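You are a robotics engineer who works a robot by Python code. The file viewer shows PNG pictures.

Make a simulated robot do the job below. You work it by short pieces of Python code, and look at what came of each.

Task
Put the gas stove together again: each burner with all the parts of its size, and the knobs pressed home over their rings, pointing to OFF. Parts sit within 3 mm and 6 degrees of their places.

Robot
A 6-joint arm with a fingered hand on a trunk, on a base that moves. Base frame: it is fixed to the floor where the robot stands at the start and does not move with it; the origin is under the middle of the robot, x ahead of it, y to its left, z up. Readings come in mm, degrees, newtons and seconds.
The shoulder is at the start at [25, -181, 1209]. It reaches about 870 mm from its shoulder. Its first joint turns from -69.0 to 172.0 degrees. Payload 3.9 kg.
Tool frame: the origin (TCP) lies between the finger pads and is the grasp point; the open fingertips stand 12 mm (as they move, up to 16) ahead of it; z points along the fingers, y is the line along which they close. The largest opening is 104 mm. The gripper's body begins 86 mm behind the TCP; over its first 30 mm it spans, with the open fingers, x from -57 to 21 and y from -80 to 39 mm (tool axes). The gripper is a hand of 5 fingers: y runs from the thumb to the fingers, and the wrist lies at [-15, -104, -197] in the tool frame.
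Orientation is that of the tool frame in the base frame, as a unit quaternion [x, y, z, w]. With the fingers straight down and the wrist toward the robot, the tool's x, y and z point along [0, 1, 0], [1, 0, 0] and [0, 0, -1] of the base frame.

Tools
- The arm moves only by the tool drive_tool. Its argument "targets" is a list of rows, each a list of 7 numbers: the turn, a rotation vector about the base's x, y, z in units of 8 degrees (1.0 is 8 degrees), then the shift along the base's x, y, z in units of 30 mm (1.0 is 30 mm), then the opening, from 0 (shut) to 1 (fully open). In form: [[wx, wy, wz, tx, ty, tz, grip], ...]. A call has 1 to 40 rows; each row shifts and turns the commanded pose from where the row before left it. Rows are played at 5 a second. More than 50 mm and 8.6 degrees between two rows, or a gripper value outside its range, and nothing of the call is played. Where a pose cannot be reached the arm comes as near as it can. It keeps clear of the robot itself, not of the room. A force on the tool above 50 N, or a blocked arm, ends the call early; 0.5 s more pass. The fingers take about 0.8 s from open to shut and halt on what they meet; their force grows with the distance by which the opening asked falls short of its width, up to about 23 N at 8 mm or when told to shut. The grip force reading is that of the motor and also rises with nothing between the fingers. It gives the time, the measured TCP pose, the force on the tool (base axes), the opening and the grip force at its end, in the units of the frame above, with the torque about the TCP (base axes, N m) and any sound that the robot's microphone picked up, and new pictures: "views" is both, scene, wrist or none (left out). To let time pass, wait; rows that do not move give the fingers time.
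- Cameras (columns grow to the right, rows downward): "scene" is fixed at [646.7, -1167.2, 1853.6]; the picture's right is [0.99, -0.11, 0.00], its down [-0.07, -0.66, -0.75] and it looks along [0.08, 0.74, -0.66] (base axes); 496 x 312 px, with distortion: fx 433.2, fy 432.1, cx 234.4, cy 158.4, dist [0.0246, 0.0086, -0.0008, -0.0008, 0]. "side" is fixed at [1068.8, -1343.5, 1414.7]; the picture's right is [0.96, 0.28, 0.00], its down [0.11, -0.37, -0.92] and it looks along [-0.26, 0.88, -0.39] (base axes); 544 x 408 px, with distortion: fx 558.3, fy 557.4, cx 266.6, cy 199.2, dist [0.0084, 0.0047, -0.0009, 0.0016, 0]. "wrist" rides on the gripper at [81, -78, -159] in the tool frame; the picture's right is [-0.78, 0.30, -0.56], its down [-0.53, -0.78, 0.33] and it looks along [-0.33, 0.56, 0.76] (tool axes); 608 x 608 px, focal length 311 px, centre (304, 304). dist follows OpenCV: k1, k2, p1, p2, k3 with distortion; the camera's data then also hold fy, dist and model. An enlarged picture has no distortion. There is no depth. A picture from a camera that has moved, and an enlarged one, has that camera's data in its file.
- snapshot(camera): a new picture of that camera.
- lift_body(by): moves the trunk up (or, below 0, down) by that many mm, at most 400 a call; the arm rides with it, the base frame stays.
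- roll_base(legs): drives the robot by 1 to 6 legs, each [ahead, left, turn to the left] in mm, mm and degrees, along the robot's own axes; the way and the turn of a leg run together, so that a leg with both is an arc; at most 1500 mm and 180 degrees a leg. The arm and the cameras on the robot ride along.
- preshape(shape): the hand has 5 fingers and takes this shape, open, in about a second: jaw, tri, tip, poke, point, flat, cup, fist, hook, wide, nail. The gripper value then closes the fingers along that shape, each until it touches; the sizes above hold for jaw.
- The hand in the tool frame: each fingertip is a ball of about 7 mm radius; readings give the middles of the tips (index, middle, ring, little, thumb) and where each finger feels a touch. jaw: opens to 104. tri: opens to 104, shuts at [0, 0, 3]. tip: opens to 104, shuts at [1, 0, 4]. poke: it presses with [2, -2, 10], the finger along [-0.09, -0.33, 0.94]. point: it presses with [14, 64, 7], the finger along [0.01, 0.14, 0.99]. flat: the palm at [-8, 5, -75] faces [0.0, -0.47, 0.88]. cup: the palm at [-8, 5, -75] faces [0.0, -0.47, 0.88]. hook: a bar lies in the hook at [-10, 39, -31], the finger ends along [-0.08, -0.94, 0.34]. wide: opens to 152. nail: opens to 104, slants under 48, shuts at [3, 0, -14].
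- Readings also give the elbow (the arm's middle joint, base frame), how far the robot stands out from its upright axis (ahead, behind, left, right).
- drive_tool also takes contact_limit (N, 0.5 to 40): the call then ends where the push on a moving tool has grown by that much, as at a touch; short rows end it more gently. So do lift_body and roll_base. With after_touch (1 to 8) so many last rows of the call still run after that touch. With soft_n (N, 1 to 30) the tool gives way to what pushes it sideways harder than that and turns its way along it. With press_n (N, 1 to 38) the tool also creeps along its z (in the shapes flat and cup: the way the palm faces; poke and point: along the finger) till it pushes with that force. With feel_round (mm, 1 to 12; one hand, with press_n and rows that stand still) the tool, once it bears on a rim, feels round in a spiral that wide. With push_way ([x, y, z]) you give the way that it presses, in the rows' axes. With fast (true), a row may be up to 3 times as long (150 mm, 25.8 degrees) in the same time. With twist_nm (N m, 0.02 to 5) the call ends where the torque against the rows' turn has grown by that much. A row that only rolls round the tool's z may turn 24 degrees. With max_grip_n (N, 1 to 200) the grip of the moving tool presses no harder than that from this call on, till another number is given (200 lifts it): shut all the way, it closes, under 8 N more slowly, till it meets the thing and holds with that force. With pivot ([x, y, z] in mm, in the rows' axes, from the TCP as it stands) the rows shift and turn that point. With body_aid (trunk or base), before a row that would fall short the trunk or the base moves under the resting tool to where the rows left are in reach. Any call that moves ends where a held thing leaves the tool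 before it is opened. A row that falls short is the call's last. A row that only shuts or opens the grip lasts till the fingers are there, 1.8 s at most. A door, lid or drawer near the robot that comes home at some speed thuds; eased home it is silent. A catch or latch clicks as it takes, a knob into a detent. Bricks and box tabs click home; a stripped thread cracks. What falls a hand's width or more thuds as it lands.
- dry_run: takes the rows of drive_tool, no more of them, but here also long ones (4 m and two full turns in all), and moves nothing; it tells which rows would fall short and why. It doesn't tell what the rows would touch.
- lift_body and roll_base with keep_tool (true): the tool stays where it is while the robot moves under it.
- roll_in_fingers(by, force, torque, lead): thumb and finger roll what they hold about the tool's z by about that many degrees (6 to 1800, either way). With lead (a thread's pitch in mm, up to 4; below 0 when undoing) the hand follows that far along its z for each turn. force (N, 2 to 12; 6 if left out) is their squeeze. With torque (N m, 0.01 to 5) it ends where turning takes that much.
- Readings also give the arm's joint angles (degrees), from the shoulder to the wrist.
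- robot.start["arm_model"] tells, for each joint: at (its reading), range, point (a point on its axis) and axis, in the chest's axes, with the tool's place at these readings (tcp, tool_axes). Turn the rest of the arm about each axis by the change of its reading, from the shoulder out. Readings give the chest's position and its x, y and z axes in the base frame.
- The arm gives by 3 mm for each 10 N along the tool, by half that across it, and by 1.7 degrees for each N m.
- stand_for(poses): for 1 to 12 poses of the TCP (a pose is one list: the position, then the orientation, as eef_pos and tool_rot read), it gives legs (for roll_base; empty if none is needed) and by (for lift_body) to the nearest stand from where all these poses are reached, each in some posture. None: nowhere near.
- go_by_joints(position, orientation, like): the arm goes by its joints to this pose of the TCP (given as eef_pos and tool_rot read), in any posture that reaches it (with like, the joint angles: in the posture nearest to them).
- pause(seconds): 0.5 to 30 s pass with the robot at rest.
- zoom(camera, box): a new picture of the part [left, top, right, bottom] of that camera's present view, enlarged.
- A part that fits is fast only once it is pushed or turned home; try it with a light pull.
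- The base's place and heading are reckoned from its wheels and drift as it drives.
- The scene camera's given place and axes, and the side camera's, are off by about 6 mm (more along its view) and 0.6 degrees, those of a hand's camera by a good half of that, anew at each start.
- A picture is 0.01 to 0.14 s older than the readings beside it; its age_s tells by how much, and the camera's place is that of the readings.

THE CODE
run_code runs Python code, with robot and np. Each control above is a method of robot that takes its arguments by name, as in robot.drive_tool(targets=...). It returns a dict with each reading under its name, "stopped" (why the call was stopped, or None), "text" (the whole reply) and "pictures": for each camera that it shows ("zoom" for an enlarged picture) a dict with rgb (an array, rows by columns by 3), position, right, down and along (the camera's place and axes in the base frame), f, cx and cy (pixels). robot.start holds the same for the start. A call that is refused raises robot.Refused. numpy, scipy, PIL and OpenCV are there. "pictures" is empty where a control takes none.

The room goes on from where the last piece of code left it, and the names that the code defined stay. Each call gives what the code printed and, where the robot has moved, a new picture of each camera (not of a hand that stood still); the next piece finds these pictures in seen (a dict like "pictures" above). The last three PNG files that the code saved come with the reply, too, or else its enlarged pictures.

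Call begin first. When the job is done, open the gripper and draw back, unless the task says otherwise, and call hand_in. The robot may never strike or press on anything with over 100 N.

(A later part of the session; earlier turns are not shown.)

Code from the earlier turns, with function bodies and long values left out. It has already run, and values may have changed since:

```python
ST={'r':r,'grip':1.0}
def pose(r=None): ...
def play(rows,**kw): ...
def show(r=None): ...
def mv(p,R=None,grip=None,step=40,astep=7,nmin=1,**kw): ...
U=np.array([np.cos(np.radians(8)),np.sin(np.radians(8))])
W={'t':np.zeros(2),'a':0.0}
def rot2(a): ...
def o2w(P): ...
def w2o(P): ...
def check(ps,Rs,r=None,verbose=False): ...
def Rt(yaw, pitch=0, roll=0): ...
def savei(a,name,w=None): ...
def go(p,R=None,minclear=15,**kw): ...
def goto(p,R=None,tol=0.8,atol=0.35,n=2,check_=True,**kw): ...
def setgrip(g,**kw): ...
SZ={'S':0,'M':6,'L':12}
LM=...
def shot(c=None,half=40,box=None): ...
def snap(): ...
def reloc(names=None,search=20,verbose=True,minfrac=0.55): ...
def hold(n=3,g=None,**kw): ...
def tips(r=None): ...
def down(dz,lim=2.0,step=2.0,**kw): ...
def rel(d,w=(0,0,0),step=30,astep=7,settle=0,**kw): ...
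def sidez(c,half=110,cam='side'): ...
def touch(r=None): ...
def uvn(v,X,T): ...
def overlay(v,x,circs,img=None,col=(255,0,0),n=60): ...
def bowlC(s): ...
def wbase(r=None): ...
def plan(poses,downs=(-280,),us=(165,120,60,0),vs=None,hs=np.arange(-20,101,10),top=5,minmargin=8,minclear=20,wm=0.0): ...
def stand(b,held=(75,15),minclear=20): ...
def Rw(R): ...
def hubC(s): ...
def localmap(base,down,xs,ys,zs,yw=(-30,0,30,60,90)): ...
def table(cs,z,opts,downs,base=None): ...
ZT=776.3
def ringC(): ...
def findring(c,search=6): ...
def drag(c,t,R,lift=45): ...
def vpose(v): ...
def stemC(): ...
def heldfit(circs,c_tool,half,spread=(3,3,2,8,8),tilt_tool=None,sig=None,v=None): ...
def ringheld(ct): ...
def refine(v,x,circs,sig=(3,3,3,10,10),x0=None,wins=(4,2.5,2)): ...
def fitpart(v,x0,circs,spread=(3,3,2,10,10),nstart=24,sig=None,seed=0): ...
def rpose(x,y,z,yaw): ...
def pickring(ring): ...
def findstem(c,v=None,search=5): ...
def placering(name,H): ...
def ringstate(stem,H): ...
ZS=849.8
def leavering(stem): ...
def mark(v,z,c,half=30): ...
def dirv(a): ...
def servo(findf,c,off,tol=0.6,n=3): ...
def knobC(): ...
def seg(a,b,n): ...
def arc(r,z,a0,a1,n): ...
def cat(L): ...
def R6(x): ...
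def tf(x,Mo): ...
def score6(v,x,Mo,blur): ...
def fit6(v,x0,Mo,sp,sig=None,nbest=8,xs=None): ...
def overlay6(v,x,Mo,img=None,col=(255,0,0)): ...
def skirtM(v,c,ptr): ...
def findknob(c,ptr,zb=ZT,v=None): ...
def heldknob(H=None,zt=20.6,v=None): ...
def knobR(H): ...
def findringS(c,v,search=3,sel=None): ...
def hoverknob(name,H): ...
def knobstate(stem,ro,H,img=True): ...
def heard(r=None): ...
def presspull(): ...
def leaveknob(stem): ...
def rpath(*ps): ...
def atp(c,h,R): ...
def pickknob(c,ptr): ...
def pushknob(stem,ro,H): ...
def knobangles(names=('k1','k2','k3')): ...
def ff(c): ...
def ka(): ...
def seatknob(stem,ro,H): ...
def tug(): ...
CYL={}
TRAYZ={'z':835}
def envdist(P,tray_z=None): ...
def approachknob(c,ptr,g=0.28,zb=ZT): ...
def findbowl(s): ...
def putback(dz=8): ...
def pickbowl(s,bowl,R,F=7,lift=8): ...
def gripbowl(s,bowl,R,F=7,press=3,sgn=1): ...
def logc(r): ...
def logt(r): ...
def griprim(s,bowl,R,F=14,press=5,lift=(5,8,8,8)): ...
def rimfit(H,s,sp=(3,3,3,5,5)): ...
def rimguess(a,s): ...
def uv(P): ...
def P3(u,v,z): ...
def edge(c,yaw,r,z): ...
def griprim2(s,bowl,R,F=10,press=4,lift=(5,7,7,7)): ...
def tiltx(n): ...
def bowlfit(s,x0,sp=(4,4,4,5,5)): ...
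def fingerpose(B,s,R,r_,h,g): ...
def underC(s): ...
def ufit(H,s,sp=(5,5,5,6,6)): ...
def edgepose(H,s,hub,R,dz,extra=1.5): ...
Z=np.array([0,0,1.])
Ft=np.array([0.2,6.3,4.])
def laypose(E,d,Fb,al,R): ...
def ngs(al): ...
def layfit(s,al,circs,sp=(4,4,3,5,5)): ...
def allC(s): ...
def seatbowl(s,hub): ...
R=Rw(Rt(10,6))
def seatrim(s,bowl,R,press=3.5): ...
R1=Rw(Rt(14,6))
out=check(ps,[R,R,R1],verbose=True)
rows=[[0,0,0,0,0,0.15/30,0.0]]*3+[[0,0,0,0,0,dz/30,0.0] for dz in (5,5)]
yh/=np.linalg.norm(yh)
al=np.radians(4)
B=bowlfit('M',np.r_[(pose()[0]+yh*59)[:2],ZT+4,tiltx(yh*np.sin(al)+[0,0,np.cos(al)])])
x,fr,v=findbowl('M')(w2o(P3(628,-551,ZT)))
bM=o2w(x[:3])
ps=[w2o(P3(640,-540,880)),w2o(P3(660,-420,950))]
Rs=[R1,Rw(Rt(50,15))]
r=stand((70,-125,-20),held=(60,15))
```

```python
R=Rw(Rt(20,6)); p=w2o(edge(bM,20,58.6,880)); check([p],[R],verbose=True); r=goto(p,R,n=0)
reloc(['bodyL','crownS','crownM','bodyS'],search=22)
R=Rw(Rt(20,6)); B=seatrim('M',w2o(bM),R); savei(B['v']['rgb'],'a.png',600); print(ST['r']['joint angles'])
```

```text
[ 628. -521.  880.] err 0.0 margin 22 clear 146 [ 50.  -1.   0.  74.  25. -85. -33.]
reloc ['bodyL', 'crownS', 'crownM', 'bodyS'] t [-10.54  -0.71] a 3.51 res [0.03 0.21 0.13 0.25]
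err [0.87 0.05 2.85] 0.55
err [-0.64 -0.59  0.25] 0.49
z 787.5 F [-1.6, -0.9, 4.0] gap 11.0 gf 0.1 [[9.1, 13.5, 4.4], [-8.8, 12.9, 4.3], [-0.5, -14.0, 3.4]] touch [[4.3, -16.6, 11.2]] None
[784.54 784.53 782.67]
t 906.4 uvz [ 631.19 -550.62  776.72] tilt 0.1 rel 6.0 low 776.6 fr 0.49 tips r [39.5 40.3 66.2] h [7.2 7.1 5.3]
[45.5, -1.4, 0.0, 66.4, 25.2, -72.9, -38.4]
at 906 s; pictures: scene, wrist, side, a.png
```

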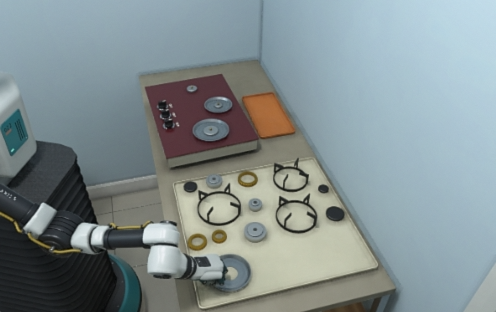

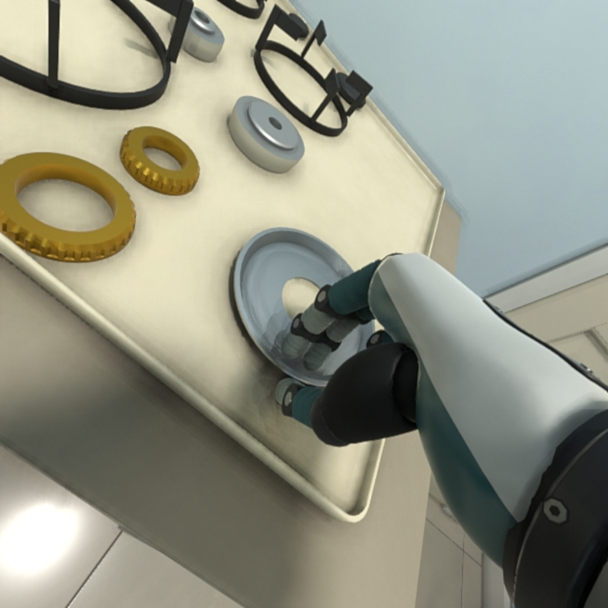

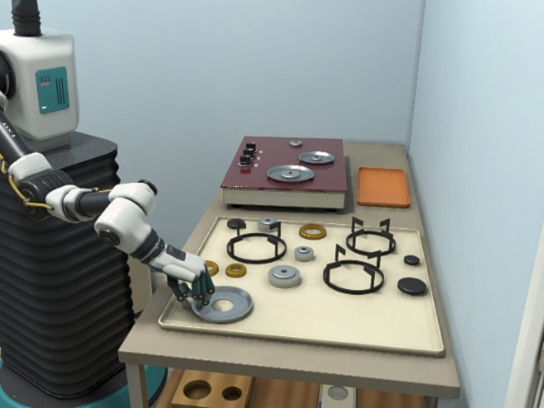

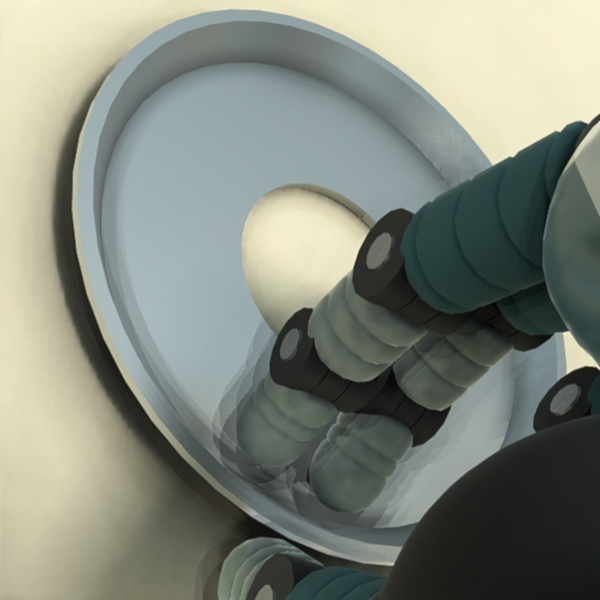

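```python
rows=[[0,0,0,0,0,0.15/30,0.0]]*3+[[0,0,0,0,0,dz/30,0.0] for dz in (5,7,7,7,5)]
r=play(rows,max_grip_n=10); logt(r)
assert all(t is not None for t in np.array(touch(),object)[[0,1,4]])
r=mv(w2o(P3(489.5,-560,817)),R,step=14); logt(r)
yh=R[:,1]*[1,1,0]; yh/=np.linalg.norm(yh); al=np.radians(14)
B=bowlfit('M',np.r_[(pose()[0]+yh*57)[:2],ZT+14,tiltx(yh*np.sin(al)+[0,0,np.cos(al)])])
assert abs(uv(B['x'][:3])[0,0]-546)<5
r=mv(pose()[0]*[1,1,0]+[0,0,808.5],R,step=4); logt(r)
r=play([[0,0,0,0,0,0,g_] for g_ in (0.06,0.1,0.14,0.14,0.14)]); logt(r)
al=np.radians(9); Uo=rot2(-W['a'])@U
B=bowlfit('M',np.r_[B['x'][:2],ZT+9,tiltx(np.r_[Uo*np.sin(al),np.cos(al)])]); savei(B['v']['rgb'],'a.png',600)
```

```text
z 816.8 F [-0.3, -0.1, -0.8] gap 0.1 gf 10.4 [[8.8, 6.2, 3.5], [-7.9, 5.9, 4.7], [-0.7, -8.5, 2.8]] touch [[9.5, 1.1, 4.7], [-9.2, 0.7, 5.3], [1.1, -2.7, 5.0]] None
z 818.6 F [-0.1, -0.9, 0.2] gap 0.1 gf 10.1 [[8.8, 6.2, 3.5], [-7.9, 5.9, 4.7], [-0.7, -8.5, 2.8]] touch [[8.9, 1.0, 5.3], [-8.9, 1.1, 5.2], [1.2, -3.4, 5.3]] None
t 910.5 uvz [ 544.78 -548.07  791.93] tilt 14.9 rel 21.3 low 777.8 fr 0.53 tips r [48.4 47.6 61.4] h [10.2  8.6  5.3]
z 807.9 F [-0.6, -0.7, 0.0] gap 0.1 gf 9.3 [[8.8, 6.2, 3.5], [-9.7, 5.8, 3.4], [-0.7, -8.5, 2.8]] touch [[8.7, 1.1, 5.4], [-8.8, 0.7, 5.3], [1.4, -2.2, 3.2]] None
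z 807.9 F [-0.2, -0.3, 0.9] gap 14.0 gf 0.0 [[7.7, 14.0, 4.6], [-8.8, 14.1, 3.7], [0.3, -15.7, 2.6]] touch [] None
t 913.6 uvz [ 546.23 -547.26  785.  ] tilt 9.6 rel 15.6 low 775.8 fr 0.57 tips r [40.1 40.  68.4] h [10.1 11.6  4.4]
at 914 s; pictures: scene, wrist, side, a.png
```

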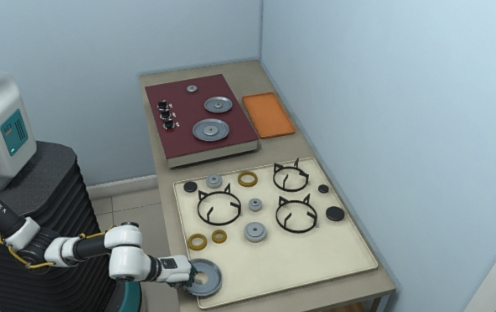

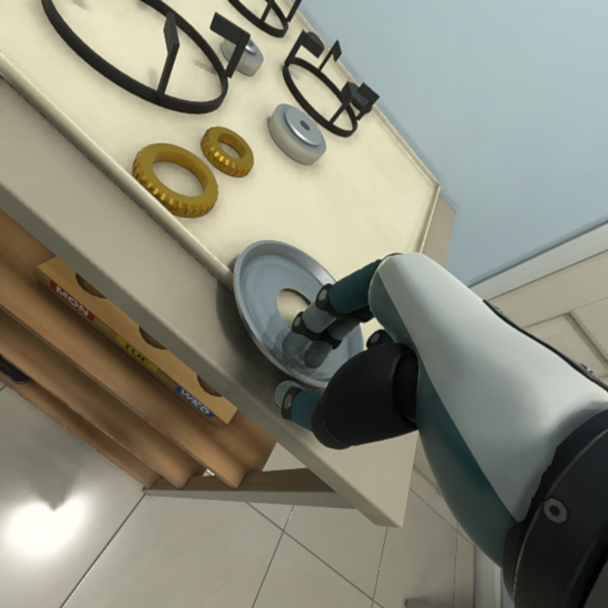

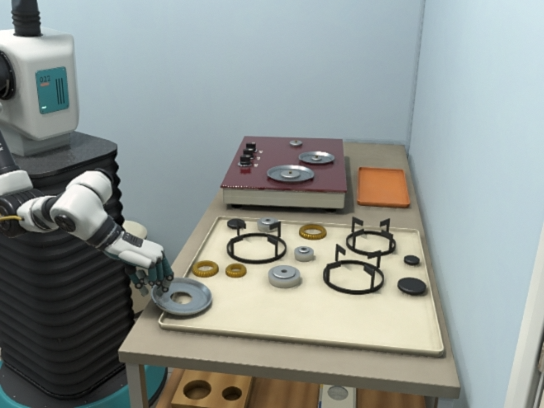

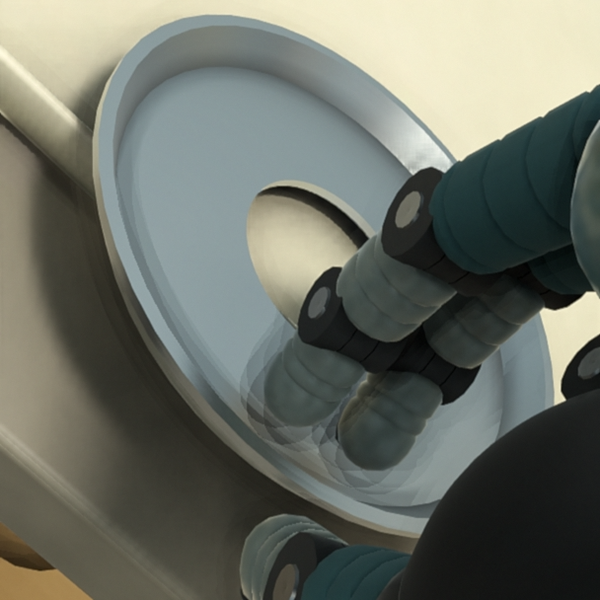

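```python
g=0.085
check([fingerpose(B,'M',Rw(Rt(20,b)),43,10.5,g) for b in (6,35,66)],[Rw(Rt(20,b)) for b in (6,35,66)],verbose=True)
setgrip(g); hold(2)
R=Rw(Rt(20,6)); r=mv(fingerpose(B,'M',R,43,11,g),R,step=3)
for b in (20,34,46):
    R=Rw(Rt(20,b)); r=mv(fingerpose(B,'M',R,43,11,g),R,astep=4.7); logt(r)
B2=bowlfit('M',B['x'])
for b,r_ in ((57,42),(66,41)):
    R=Rw(Rt(20,b)); r=mv(fingerpose(B,'M',R,r_,11.5,g),R,astep=3,contact_limit=4); logt(r)
snap(); v=shot(pose()[0],45); savei(v['rgb'],'a.png',500)
s_=sidez(P3(500,-550,800),70); savei(s_['rgb'],'b.png',600)
```

```text
[ 543. -520.  806.] err 0.0 margin 27 clear 121 [ 32.   4.   0.  92.  30. -84. -34.]
[ 543. -520.  800.] err 0.0 margin 31 clear 121 [ 18.  16.   0.  97.  63. -52. -46.]
[ 546. -519.  794.] err 0.0 margin 33 clear 102 [  18.   22.    0.   73.  131.  -48. -106.]
z 803.5 F [0.2, -1.1, -0.4] gap 9.2 gf 0.1 [[8.9, 10.9, 4.1], [-8.7, 12.0, 4.1], [0.1, -11.7, 3.4]] touch [] None
z 801.1 F [-0.6, -0.2, -0.3] gap 9.3 gf 0.0 [[8.9, 10.9, 4.1], [-8.7, 12.0, 4.1], [0.1, -11.7, 3.4]] touch [] None
z 796.1 F [-0.3, 1.1, 0.4] gap 9.3 gf 0.2 [[8.9, 10.9, 4.1], [-8.7, 12.0, 4.1], [0.1, -11.7, 3.4]] touch [] None
t 920.4 uvz [ 548.61 -546.65  783.6 ] tilt 9.1 rel 55.0 low 774.9 fr 0.32 tips r [42.8 41.  54.9] h [ 8.4  9.9 -9.4]
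z 798.2 F [-0.1, 0.1, -0.9] gap 9.3 gf 0.0 [[8.9, 10.9, 4.1], [-8.7, 12.0, 4.1], [0.1, -11.7, 3.4]] touch [] None
z 792.5 F [0.7, -0.4, -0.4] gap 9.3 gf 0.1 [[8.9, 10.9, 4.1], [-8.7, 12.0, 4.1], [0.1, -11.7, 3.4]] touch [] None
at 923 s; pictures: scene, wrist, side, a.png, b.png
```

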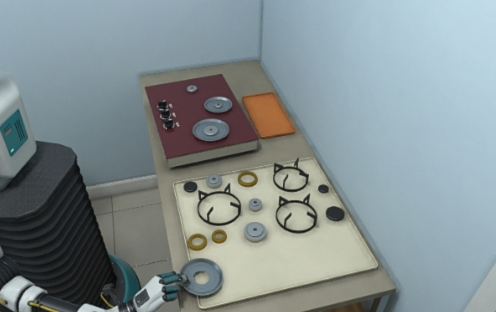

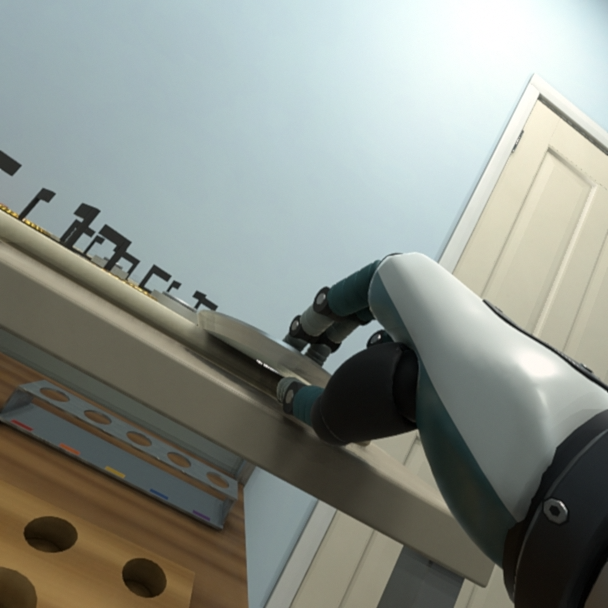

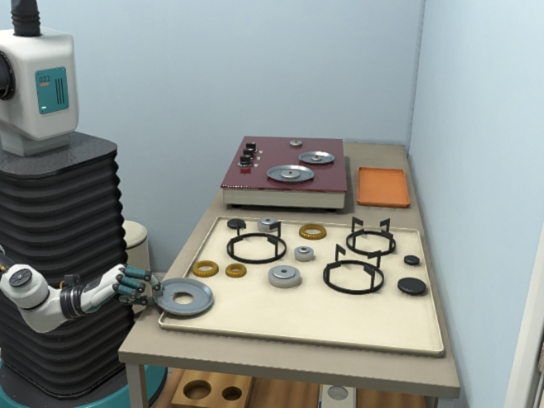

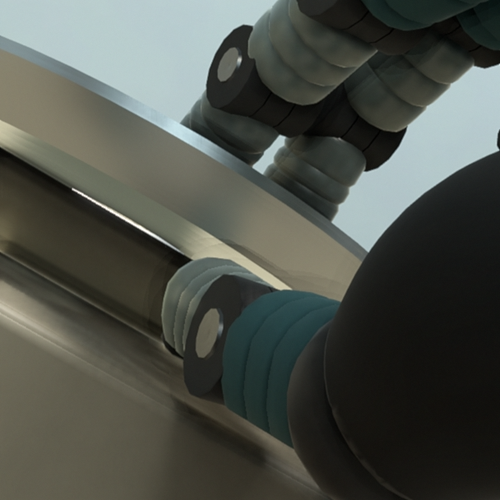

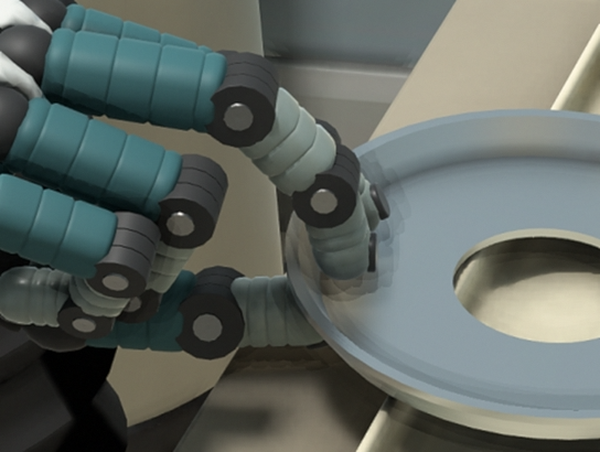

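```python
r=rel(np.r_[Uo*2,0.5],step=2.5)
r=play([[0]*6+[0.0]]*4,max_grip_n=9); logt(r)
r=rel((0,0,45),step=5); logt(r)
a_=np.radians(86); H=dict(nt=np.array([0.05,np.sin(a_),-np.cos(a_)]),ct=np.array([1,4,55.6]))
H=ufit(H,'M',sp=(5,5,5,8,8)); savei(overlay(H['v'],H['x'],underC('M')),'a.png',600)
hubM=np.array(LM['hubM'][:3])
for y2 in (0,12,24):
    print('place',y2)
    poses=[(edge(hubM,y2,30,990),Rt(y2,55)),(edge(hubM,y2,40,910),Rt(y2,55)),(edge(hubM,y2,50,885),Rt(y2,45)),(edge(hubM,y2,56,862),Rt(y2,22))]
    o=plan(poses,downs=(-280,-200),us=(160,120,80,40),vs=np.arange(-200,151,25),top=3,hs=np.arange(-20,121,10))
```

```text
z 794.7 F [-0.1, 0.2, 1.1] gap 1.0 gf 9.1 [[8.6, 6.2, 4.5], [-8.3, 6.2, 2.9], [-0.3, -9.3, 2.0]] touch [[9.1, 2.3, 3.6], [-7.8, 0.5, 4.2], [-0.2, -2.9, 1.6]] None
z 840.9 F [0.6, -0.1, -0.1] gap 0.6 gf 9.2 [[8.9, 4.8, 3.5], [-8.3, 6.2, 2.9], [0.7, -8.3, 3.1]] touch [[9.1, 3.6, -3.1], [-9.3, 1.2, 4.1], [-0.1, -2.9, 1.8]] None
held [ 2.68  4.88 54.63] tilt(world) -10.1 14.9 n_tool [0.094, 0.989, -0.118] fr 0.42
   t 927.3 tilt 18.0 rel 83.2 lowest 804.9
place 0
no stand; reachable 420
place 12
no stand; reachable 443
place 24
no stand; reachable 416
at 927 s; pictures: scene, wrist, side, a.png
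```

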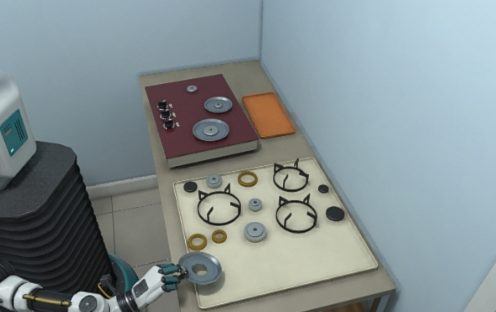

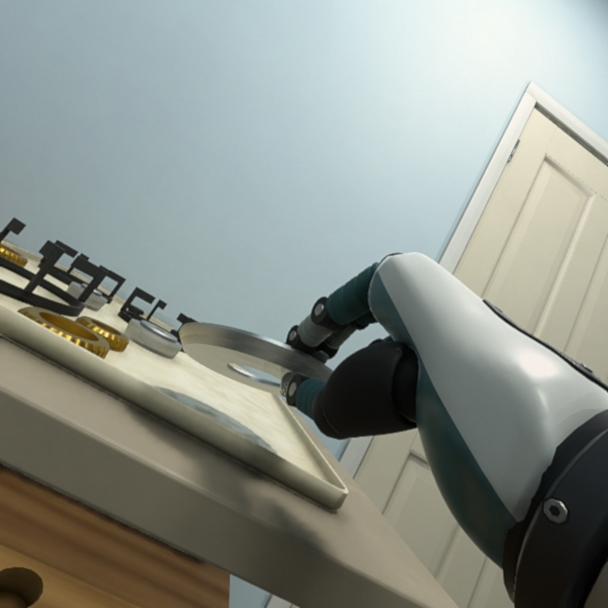

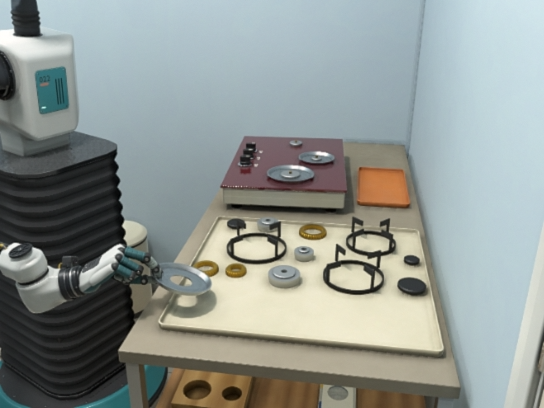

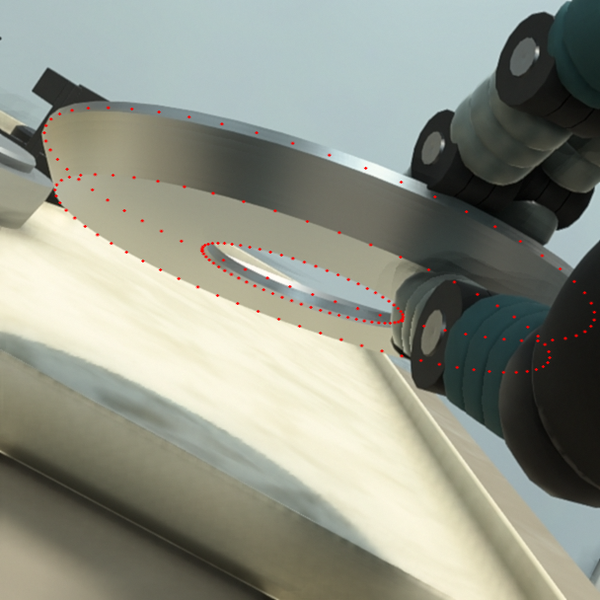

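```python
for y2 in (10,25,40,60):
    print('place',y2)
    poses=[(edge(hubM,y2,30,1000),Rt(y2,45)),(edge(hubM,y2,25,922),Rt(y2,44)),(edge(hubM,y2,42,897),Rt(y2,39)),(edge(hubM,y2,50,880),Rt(y2,32)),(edge(hubM,y2,56,862),Rt(y2,22))]
    o=plan(poses,downs=(-280,-200),us=(160,120,80,40),vs=np.arange(-200,151,25),top=3,hs=np.arange(-20,121,10),minclear=10)
```

```text
place 10
[  72.   61.   70. -200.] margin 21 clear 46 sing 121 [ 30.   1.   0. 113. -47. -92.  40.]
[  33.   55.   70. -200.] margin 22 clear 44 sing 124 [ 31.   8.   0. 109. -40. -93.  43.]
[  36.   30.   70. -200.] margin 25 clear 44 sing 124 [ 35.   5.   0. 104. -43. -90.  43.]
place 25
[  29.   80.   60. -280.] margin 24 clear 43 sing 89 [ 19.   2.   0. 104. -30. -68.  34.]
[  79.   11.   70. -280.] margin 24 clear 41 sing 99 [ 18.   2.   0. 103. -37. -72.  42.]
[  33.   55.   60. -280.] margin 21 clear 43 sing 86 [ 22.  -1.   0. 100. -33. -67.  34.]
place 40
[  40.    6.   60. -280.] margin 25 clear 41 sing 81 [ 24.   2.   0.  99. -17. -62.  21.]
[  43.  -19.   60. -280.] margin 22 clear 41 sing 76 [ 27.  -1.   0.  94. -20. -60.  21.]
[  36.   30.   60. -280.] margin 28 clear 41 sing 86 [ 21.   5.   0. 103. -14. -63.  21.]
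place 60
[  57. -118.   60. -280.] margin 24 clear 41 sing 86 [ 39.   1.   0.  79.   2. -54.  -0.]
[  60. -143.   60. -280.] margin 22 clear 41 sing 77 [ 42.  -1.   0.  73.  -1. -51.   0.]
[  54.  -93.   60. -280.] margin 27 clear 41 sing 94 [ 35.   4.   0.  85.   4. -56.  -0.]
at 927 s; pictures: none, as the robot has not moved
```

```python
p,R=pose()
ps=[p+[0,0,80],w2o(np.r_[o2w(p)[:2]+[30,-25],1010])]; Rs=[Rw(Rt(20,60)),Rw(Rt(0,48))]
check(ps,Rs,verbose=True)
r=go(ps[0],Rs[0],step=20,astep=3); r=go(ps[1],Rs[1],step=20,astep=3); logt(r)
r=stand((50,-40,25),held=(20,125)); logt(r)
b=wbase(); a=np.radians(b[2]-32); p=w2o(np.r_[b[:2]+680*np.array([np.cos(a),np.sin(a)]),1010]); R=Rw(Rt(b[2]-45,45))
check([p],[R],verbose=True); r=go(p,R,step=20,astep=3); logt(r)
r=stand((40,40,65),held=(20,125)); logt(r)
H=ufit(H,'M'); savei(H['v']['rgb'],'a.png',400)
```

```text
[ 552. -519.  921.] err 0.0 margin 40 clear 133 [ 16.  24.   0. 104.  94. -36. -58.]
[ 581. -546. 1010.] err 0.0 margin 30 clear 197 [ 27.   7.   0. 114.  29. -53. -13.]
z 1008.5 F [0.6, -0.6, -1.7] gap 0.0 gf 8.6 [[9.0, 6.4, 3.8], [-8.3, 6.2, 2.9], [0.7, -8.3, 3.1]] touch [[8.3, 4.9, -3.4], [-8.7, 1.1, 3.9], [-0.1, -2.1, 1.8]] None
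stand [ 50.5 -40.2  25.2] u 44 sweep 39 39 None gap 0.0 gf 9.1
z 1008.8 F [0.1, 0.0, -0.2] gap 0.0 gf 9.1 [[9.0, 6.4, 3.8], [-8.3, 6.2, 2.9], [0.7, -8.3, 3.1]] touch [[9.5, 3.9, -4.5], [-9.1, 0.6, 3.6], [0.3, -3.0, 1.4]] None
[ 728. -165. 1010.] err 0.0 margin 21 clear 100 [ 27.  -0.   0. 105. -52. -62.  40.]
z 1010.2 F [-0.5, 1.0, -2.2] gap 0.0 gf 9.3 [[9.0, 6.4, 3.8], [-9.1, 5.9, 3.6], [0.7, -8.3, 3.1]] touch [[8.2, 3.9, -4.3], [-8.7, 0.9, 3.9], [1.5, -3.2, 2.0]] None
stand [44.  39.9 64.6] u 49 sweep 37 37 None gap 0.0 gf 8.9
z 1011.3 F [1.0, -0.4, -1.1] gap 0.0 gf 8.9 [[8.6, 5.0, 4.4], [-9.1, 5.9, 3.6], [0.7, -8.3, 3.1]] touch [[8.7, 5.0, -4.6], [-9.0, 2.2, 4.3], [0.5, -3.1, 1.8]] None
held [ 4.27  5.49 57.4 ] tilt(world) -16.9 35.6 n_tool [0.101, 0.989, -0.104] fr 0.36
   t 941.5 tilt 39.5 rel 84.0 lowest 938.6
at 942 s; pictures: scene, wrist, side, a.png
```

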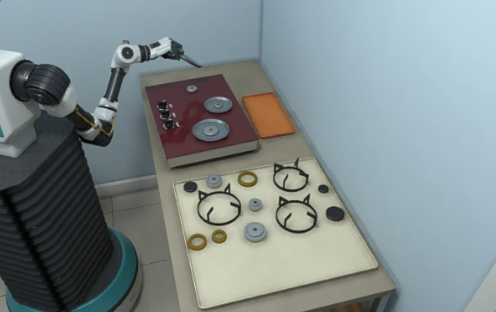

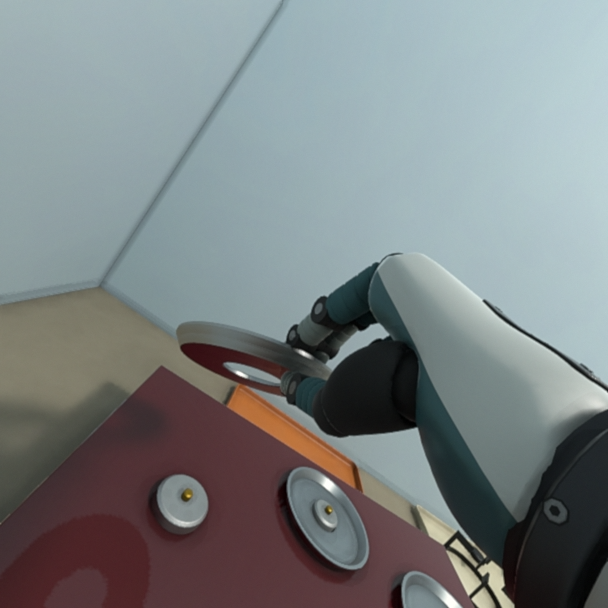

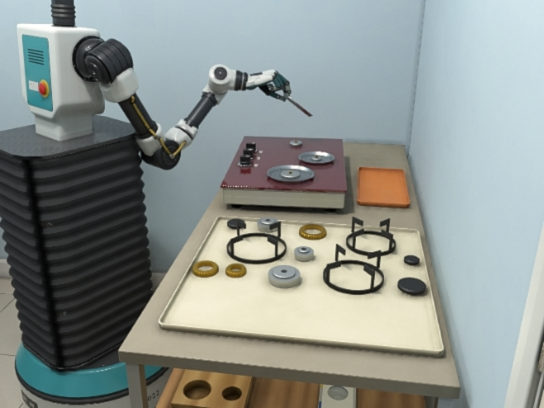

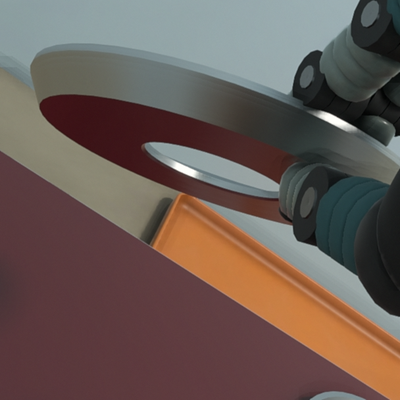

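```python
reloc(['hubS','hubM'],search=25,minfrac=0.4)
hub=w2o(hubM); R=Rw(Rt(20,45))
p,d,E=edgepose(H,'M',hub,R,25); check([p],[R],verbose=True)
r=goto(p,R,n=1,step=20,astep=3); logt(r)
H=ufit(H,'M',sp=(3,3,3,4,4)); savei(overlay(H['v'],H['x'],underC('M')),'b.png',500)
v=shot(hub,40); x,fr=fitpart(v,np.r_[hub[:2],ZS,0,0],hubC('M'),spread=(8,8,.3,.05,.05),sig=(10,10,.2,.05,.05)); print(x,fr,x[:2]-hub[:2])
savei(overlay(v,x,hubC('M')),'a.png',500)
```

```text
reloc ['hubS', 'hubM'] t [-8.07 -3.6 ] a 4.54 res [0.38 0.38]
[654. 362. 946.] err 0.0 margin 26 clear 64 [ 20.   3.   0. 100. -57. -56.  52.]
z 946.4 F [0.4, 0.0, -1.2] gap 0.0 gf 8.7 [[8.6, 5.0, 4.4], [-9.1, 5.9, 3.6], [0.7, -8.3, 3.1]] touch [[9.2, 5.2, -4.2], [-8.6, 2.5, 3.8], [-0.1, -3.8, 1.2]] None
held [ 4.28  5.41 57.1 ] tilt(world) -16.6 35.8 n_tool [0.103, 0.989, -0.104] fr 0.38
   t 943.3 tilt 39.4 rel 84.0 lowest 873.1
[682.05 372.08 849.75  -0.     0.  ] 0.3388888888888889 [-0.7  -0.07]
at 943 s; pictures: scene, wrist, side, b.png, a.png
```

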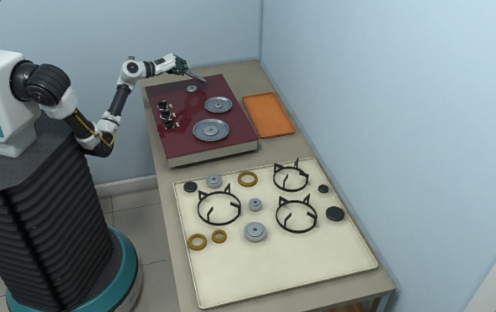

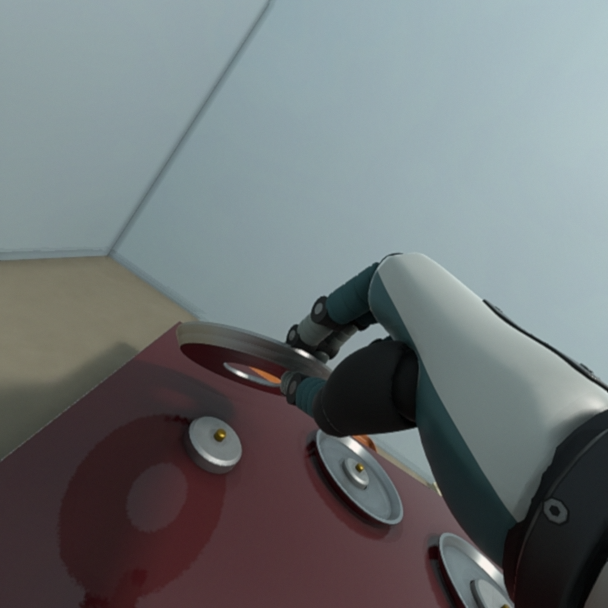

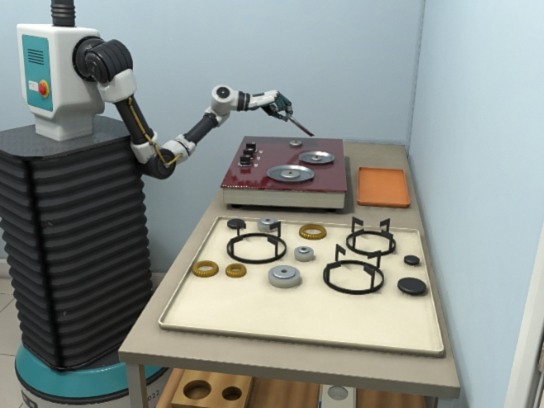

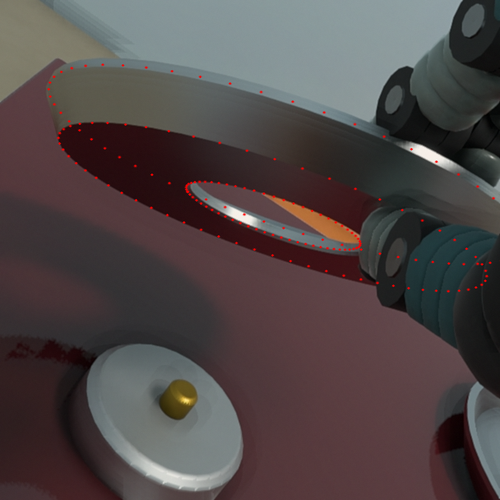

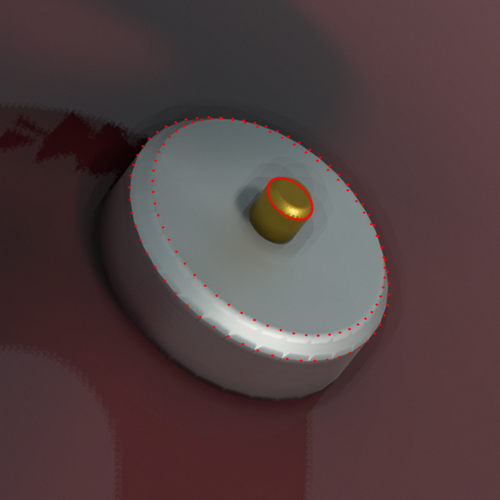

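```python
hub=np.r_[x[:2],ZS]
p,d,E=edgepose(H,'M',hub,R,0,extra=2.0)
n=R@H['nt']; e=np.cross(np.cross(n,d),n); e/=np.linalg.norm(e); side=np.cross(Z,d)
Fw=p+R@Ft; Fb=np.array([(Fw-E)@e,(Fw-E)@side,(Fw-E)@n]); print('F in bowl',Fb,'d',d)
seq=[(45,39),(43,30),(40,23),(36,17),(31,13.5)]
check([laypose(E,d,Fb,al,Rw(Rt(20,b))) for b,al in seq],[Rw(Rt(20,b)) for b,al in seq],verbose=True)
r=goto(p+[0,0,5],R,step=10,n=1)
for b,al in seq:
    R=Rw(Rt(20,b)); r=mv(laypose(E,d,Fb,al,R),R,step=4,astep=2); logt(r)
xb,xh=layfit('M',13,bowlC('M'))
s_=sidez(np.r_[hubM[:2],865],100); savei(s_['rgb'],'b.png',700)
```

```text
F in bowl [-107.89    2.      5.99] d [0.91 0.42 0.  ]
[653. 362. 921.] err 0.0 margin 26 clear 40 [ 18.   3.   0.  97. -59. -53.  57.]
[644. 358. 908.] err 0.0 margin 25 clear 43 [ 17.   2.   0.  98. -59. -54.  56.]
[638. 355. 896.] err 0.0 margin 24 clear 44 [ 16.   1.   0.  99. -56. -56.  54.]
[634. 353. 887.] err 0.0 margin 24 clear 45 [ 17.   1.   0. 100. -52. -59.  51.]
[632. 352. 881.] err 0.0 margin 24 clear 50 [ 18.   1.   0. 101. -46. -64.  47.]
z 921.2 F [0.0, 0.1, -1.1] gap 0.0 gf 9.3 [[8.6, 5.0, 4.4], [-9.1, 5.9, 3.6], [0.7, -8.3, 3.1]] touch [[9.1, 5.3, -4.8], [-9.7, 2.0, 3.8], [0.1, -2.7, 2.6]] None
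z 906.2 F [-0.2, 0.0, 0.7] gap 0.0 gf 8.9 [[8.6, 5.0, 4.4], [-9.1, 5.9, 3.6], [0.7, -8.3, 3.1]] touch [[9.0, 0.9, 4.6], [-8.6, 1.9, 5.5], [0.1, -2.8, 1.0]] None
z 897.9 F [0.0, -0.2, 1.4] gap 0.0 gf 8.8 [[8.6, 5.0, 4.4], [-9.1, 5.9, 3.6], [0.4, -9.3, 3.3]] touch [[9.4, 1.2, 5.9], [-6.3, 2.9, 10.5], [0.3, -5.7, 0.2]] None
z 887.8 F [0.0, -0.3, 2.4] gap 0.1 gf 9.1 [[9.0, 5.9, 3.0], [-9.2, 7.4, 3.0], [0.8, -9.3, 3.3]] touch [[9.0, 2.2, 7.3], [-4.0, 4.4, 12.1], [0.4, -5.9, 1.0]] None
z 879.5 F [0.0, 0.2, 0.5] gap 0.1 gf 8.7 [[9.0, 5.9, 3.0], [-9.3, 7.2, 4.2], [0.2, -7.2, 3.4]] touch [[9.8, 1.3, 4.4], [-6.4, 3.0, 8.0], [1.1, -2.3, 3.1]] None
tilt 10.8 side tilt -4.4 low 2.3 flat centre - hub: along -1.3 side 1.2 hub shift [ 1.8 -1.6] fr 0.53 0.30
at 950 s; pictures: scene, wrist, side, a.png, b.png
```

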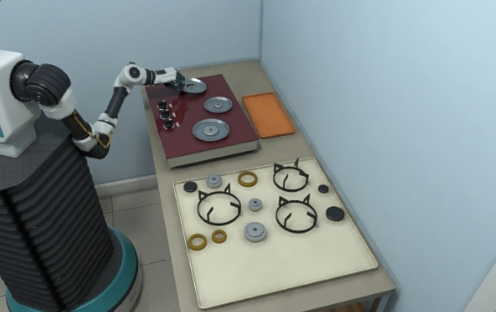

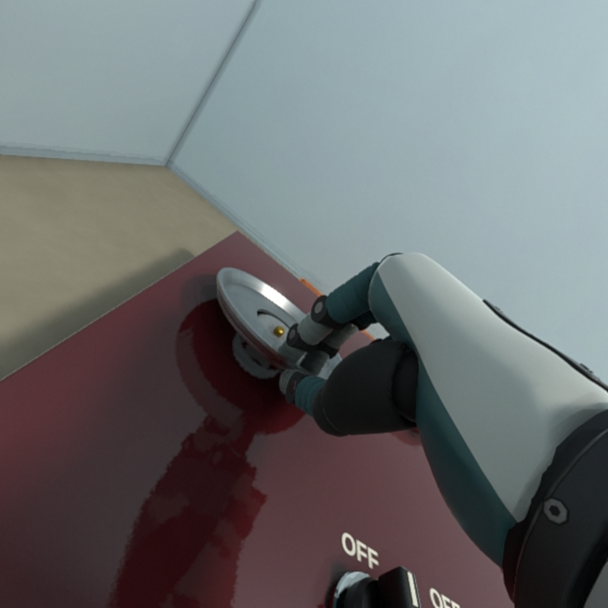

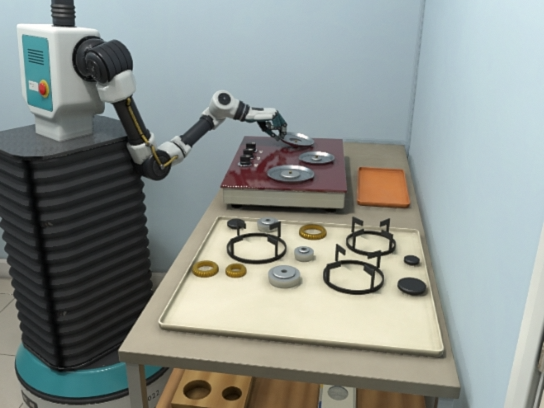

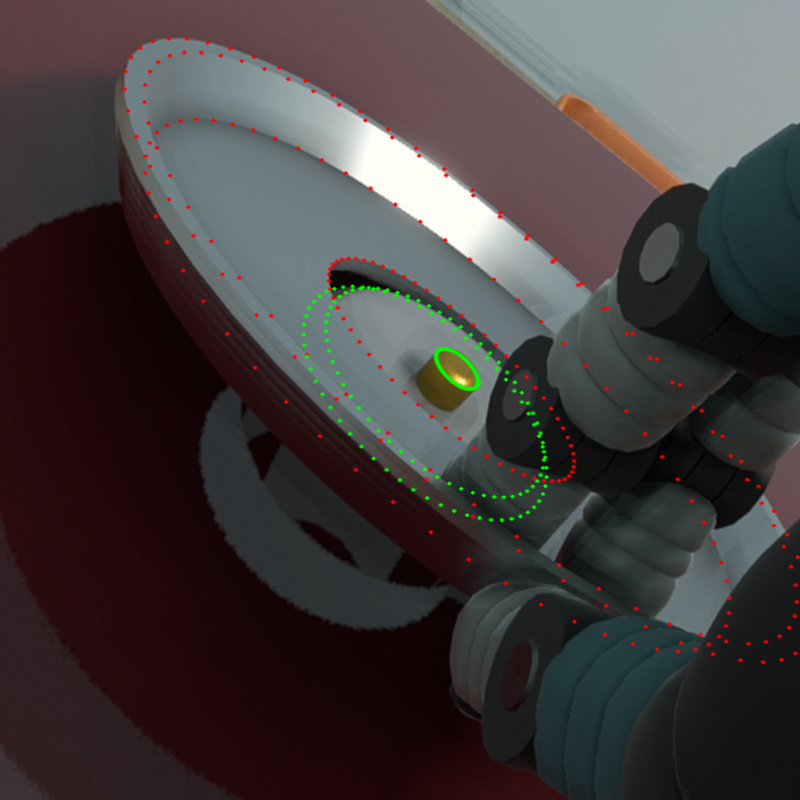

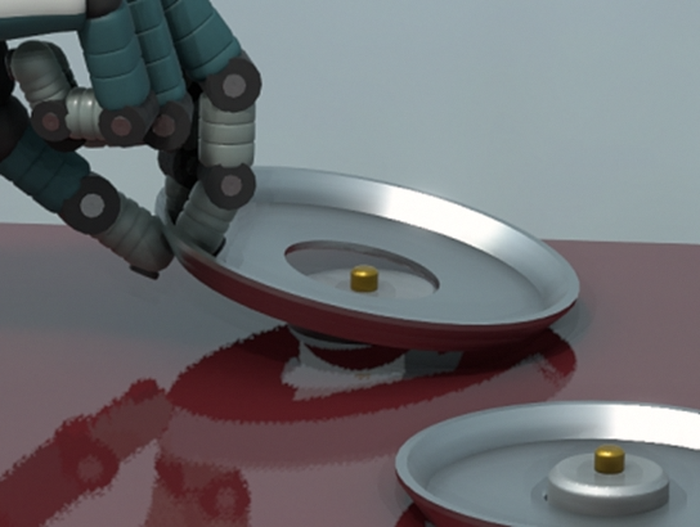

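```python
E=E+d*0.3-side*0.8
for b,al in ((28,10),(26,7),(24,4.5)):
    R=Rw(Rt(20,b)); r=mv(laypose(E,d,Fb,al,R),R,step=2.5,astep=2,contact_limit=4); logt(r)
    if r['stopped']: break
xb,xh=layfit('M',4,bowlC('M'))
s_=sidez(np.r_[hubM[:2],865],100); savei(s_['rgb'],'b.png',700)
```

```text
z 874.9 F [1.7, 0.9, 0.4] gap 0.8 gf 8.6 [[9.0, 5.9, 3.0], [-9.3, 7.2, 4.2], [0.8, -6.3, 2.6]] touch [[10.9, 3.5, 7.0], [-7.0, 3.6, 9.0], [1.7, -2.2, 2.2]] None
z 869.3 F [0.3, -0.1, 0.1] gap 1.0 gf 9.4 [[9.0, 5.9, 3.0], [-9.3, 7.2, 4.2], [0.0, -8.7, 1.8]] touch [[10.6, 2.3, 6.6], [-6.7, 2.4, 8.1], [-0.5, -1.7, 2.3]] None
z 866.8 F [2.1, 1.4, -0.5] gap 0.9 gf 9.1 [[9.0, 5.9, 3.0], [-9.3, 7.2, 4.2], [0.0, -8.7, 1.8]] touch [[12.7, 3.3, 7.0], [-7.2, 3.8, 9.1], [-0.1, -2.4, 0.7]] None
tilt 4.6 side tilt -3.1 low 0.2 flat centre - hub: along -0.5 side -0.2 hub shift [ 2.2 -0.6] fr 0.53 0.31
at 954 s; pictures: scene, wrist, side, a.png, b.png
```

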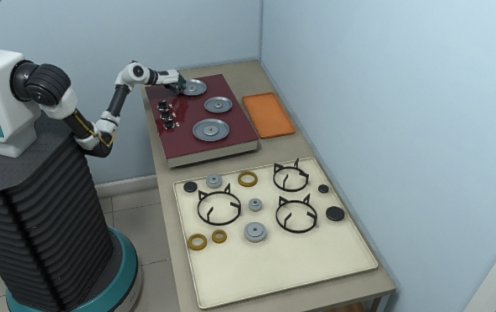

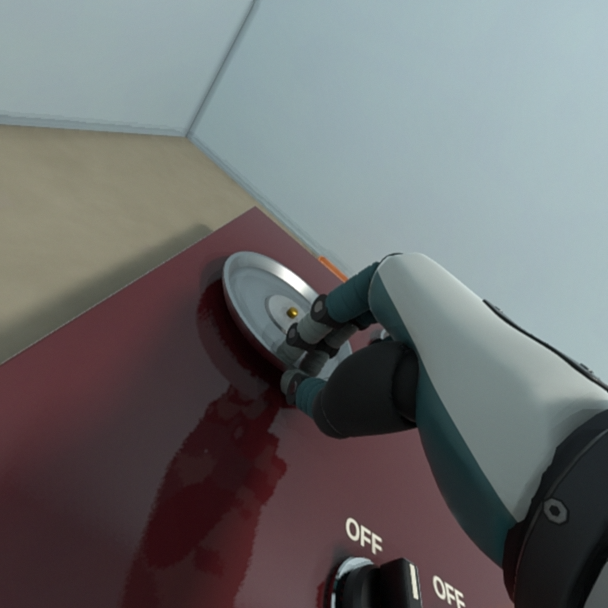

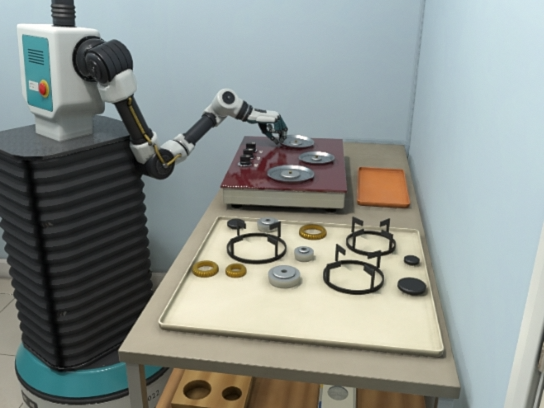

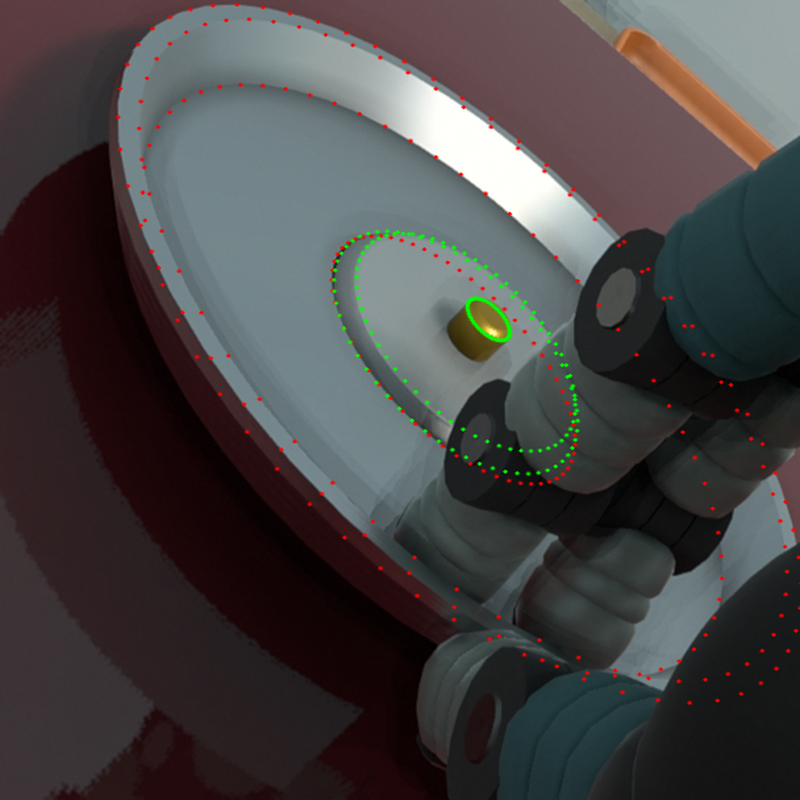

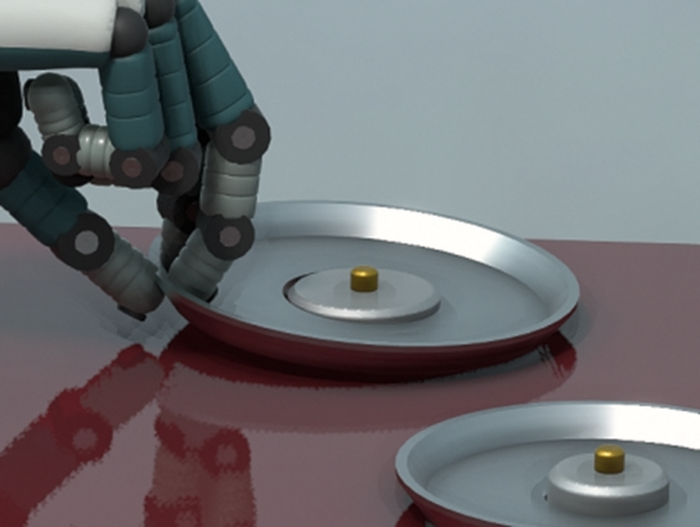

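```python
r=rel(d*0.7+[0,0,-1.0],step=2)
r=play([[0,0,0,0,0,0.7/30,g_] for g_ in (0.05,0.1,0.15)]+[[0]*6+[0.15]]*2); logt(r)
r=rel((0,0,25),step=8)
r=goto(w2o(edge(hubM,20,50,935)),Rw(Rt(20,10)),n=0)
seatbowl('M',hub); print(heard())
s_=sidez(np.r_[hubM[:2],865],100); savei(s_['rgb'],'b.png',700)
CYL['M']=(hubM[:2],64,868)
```

```text
z 866.9 F [-0.1, -0.2, -0.5] gap 16.9 gf 0.0 [[9.3, 15.4, 4.5], [-8.7, 15.0, 4.5], [-0.4, -14.9, 1.0]] touch [] None
bowl [686.   371.82 851.63   0.07   0.03] hub [686.07 371.56 849.88] fr 0.56 0.53
[]
at 958 s; pictures: scene, wrist, side, a.png, b.png
```

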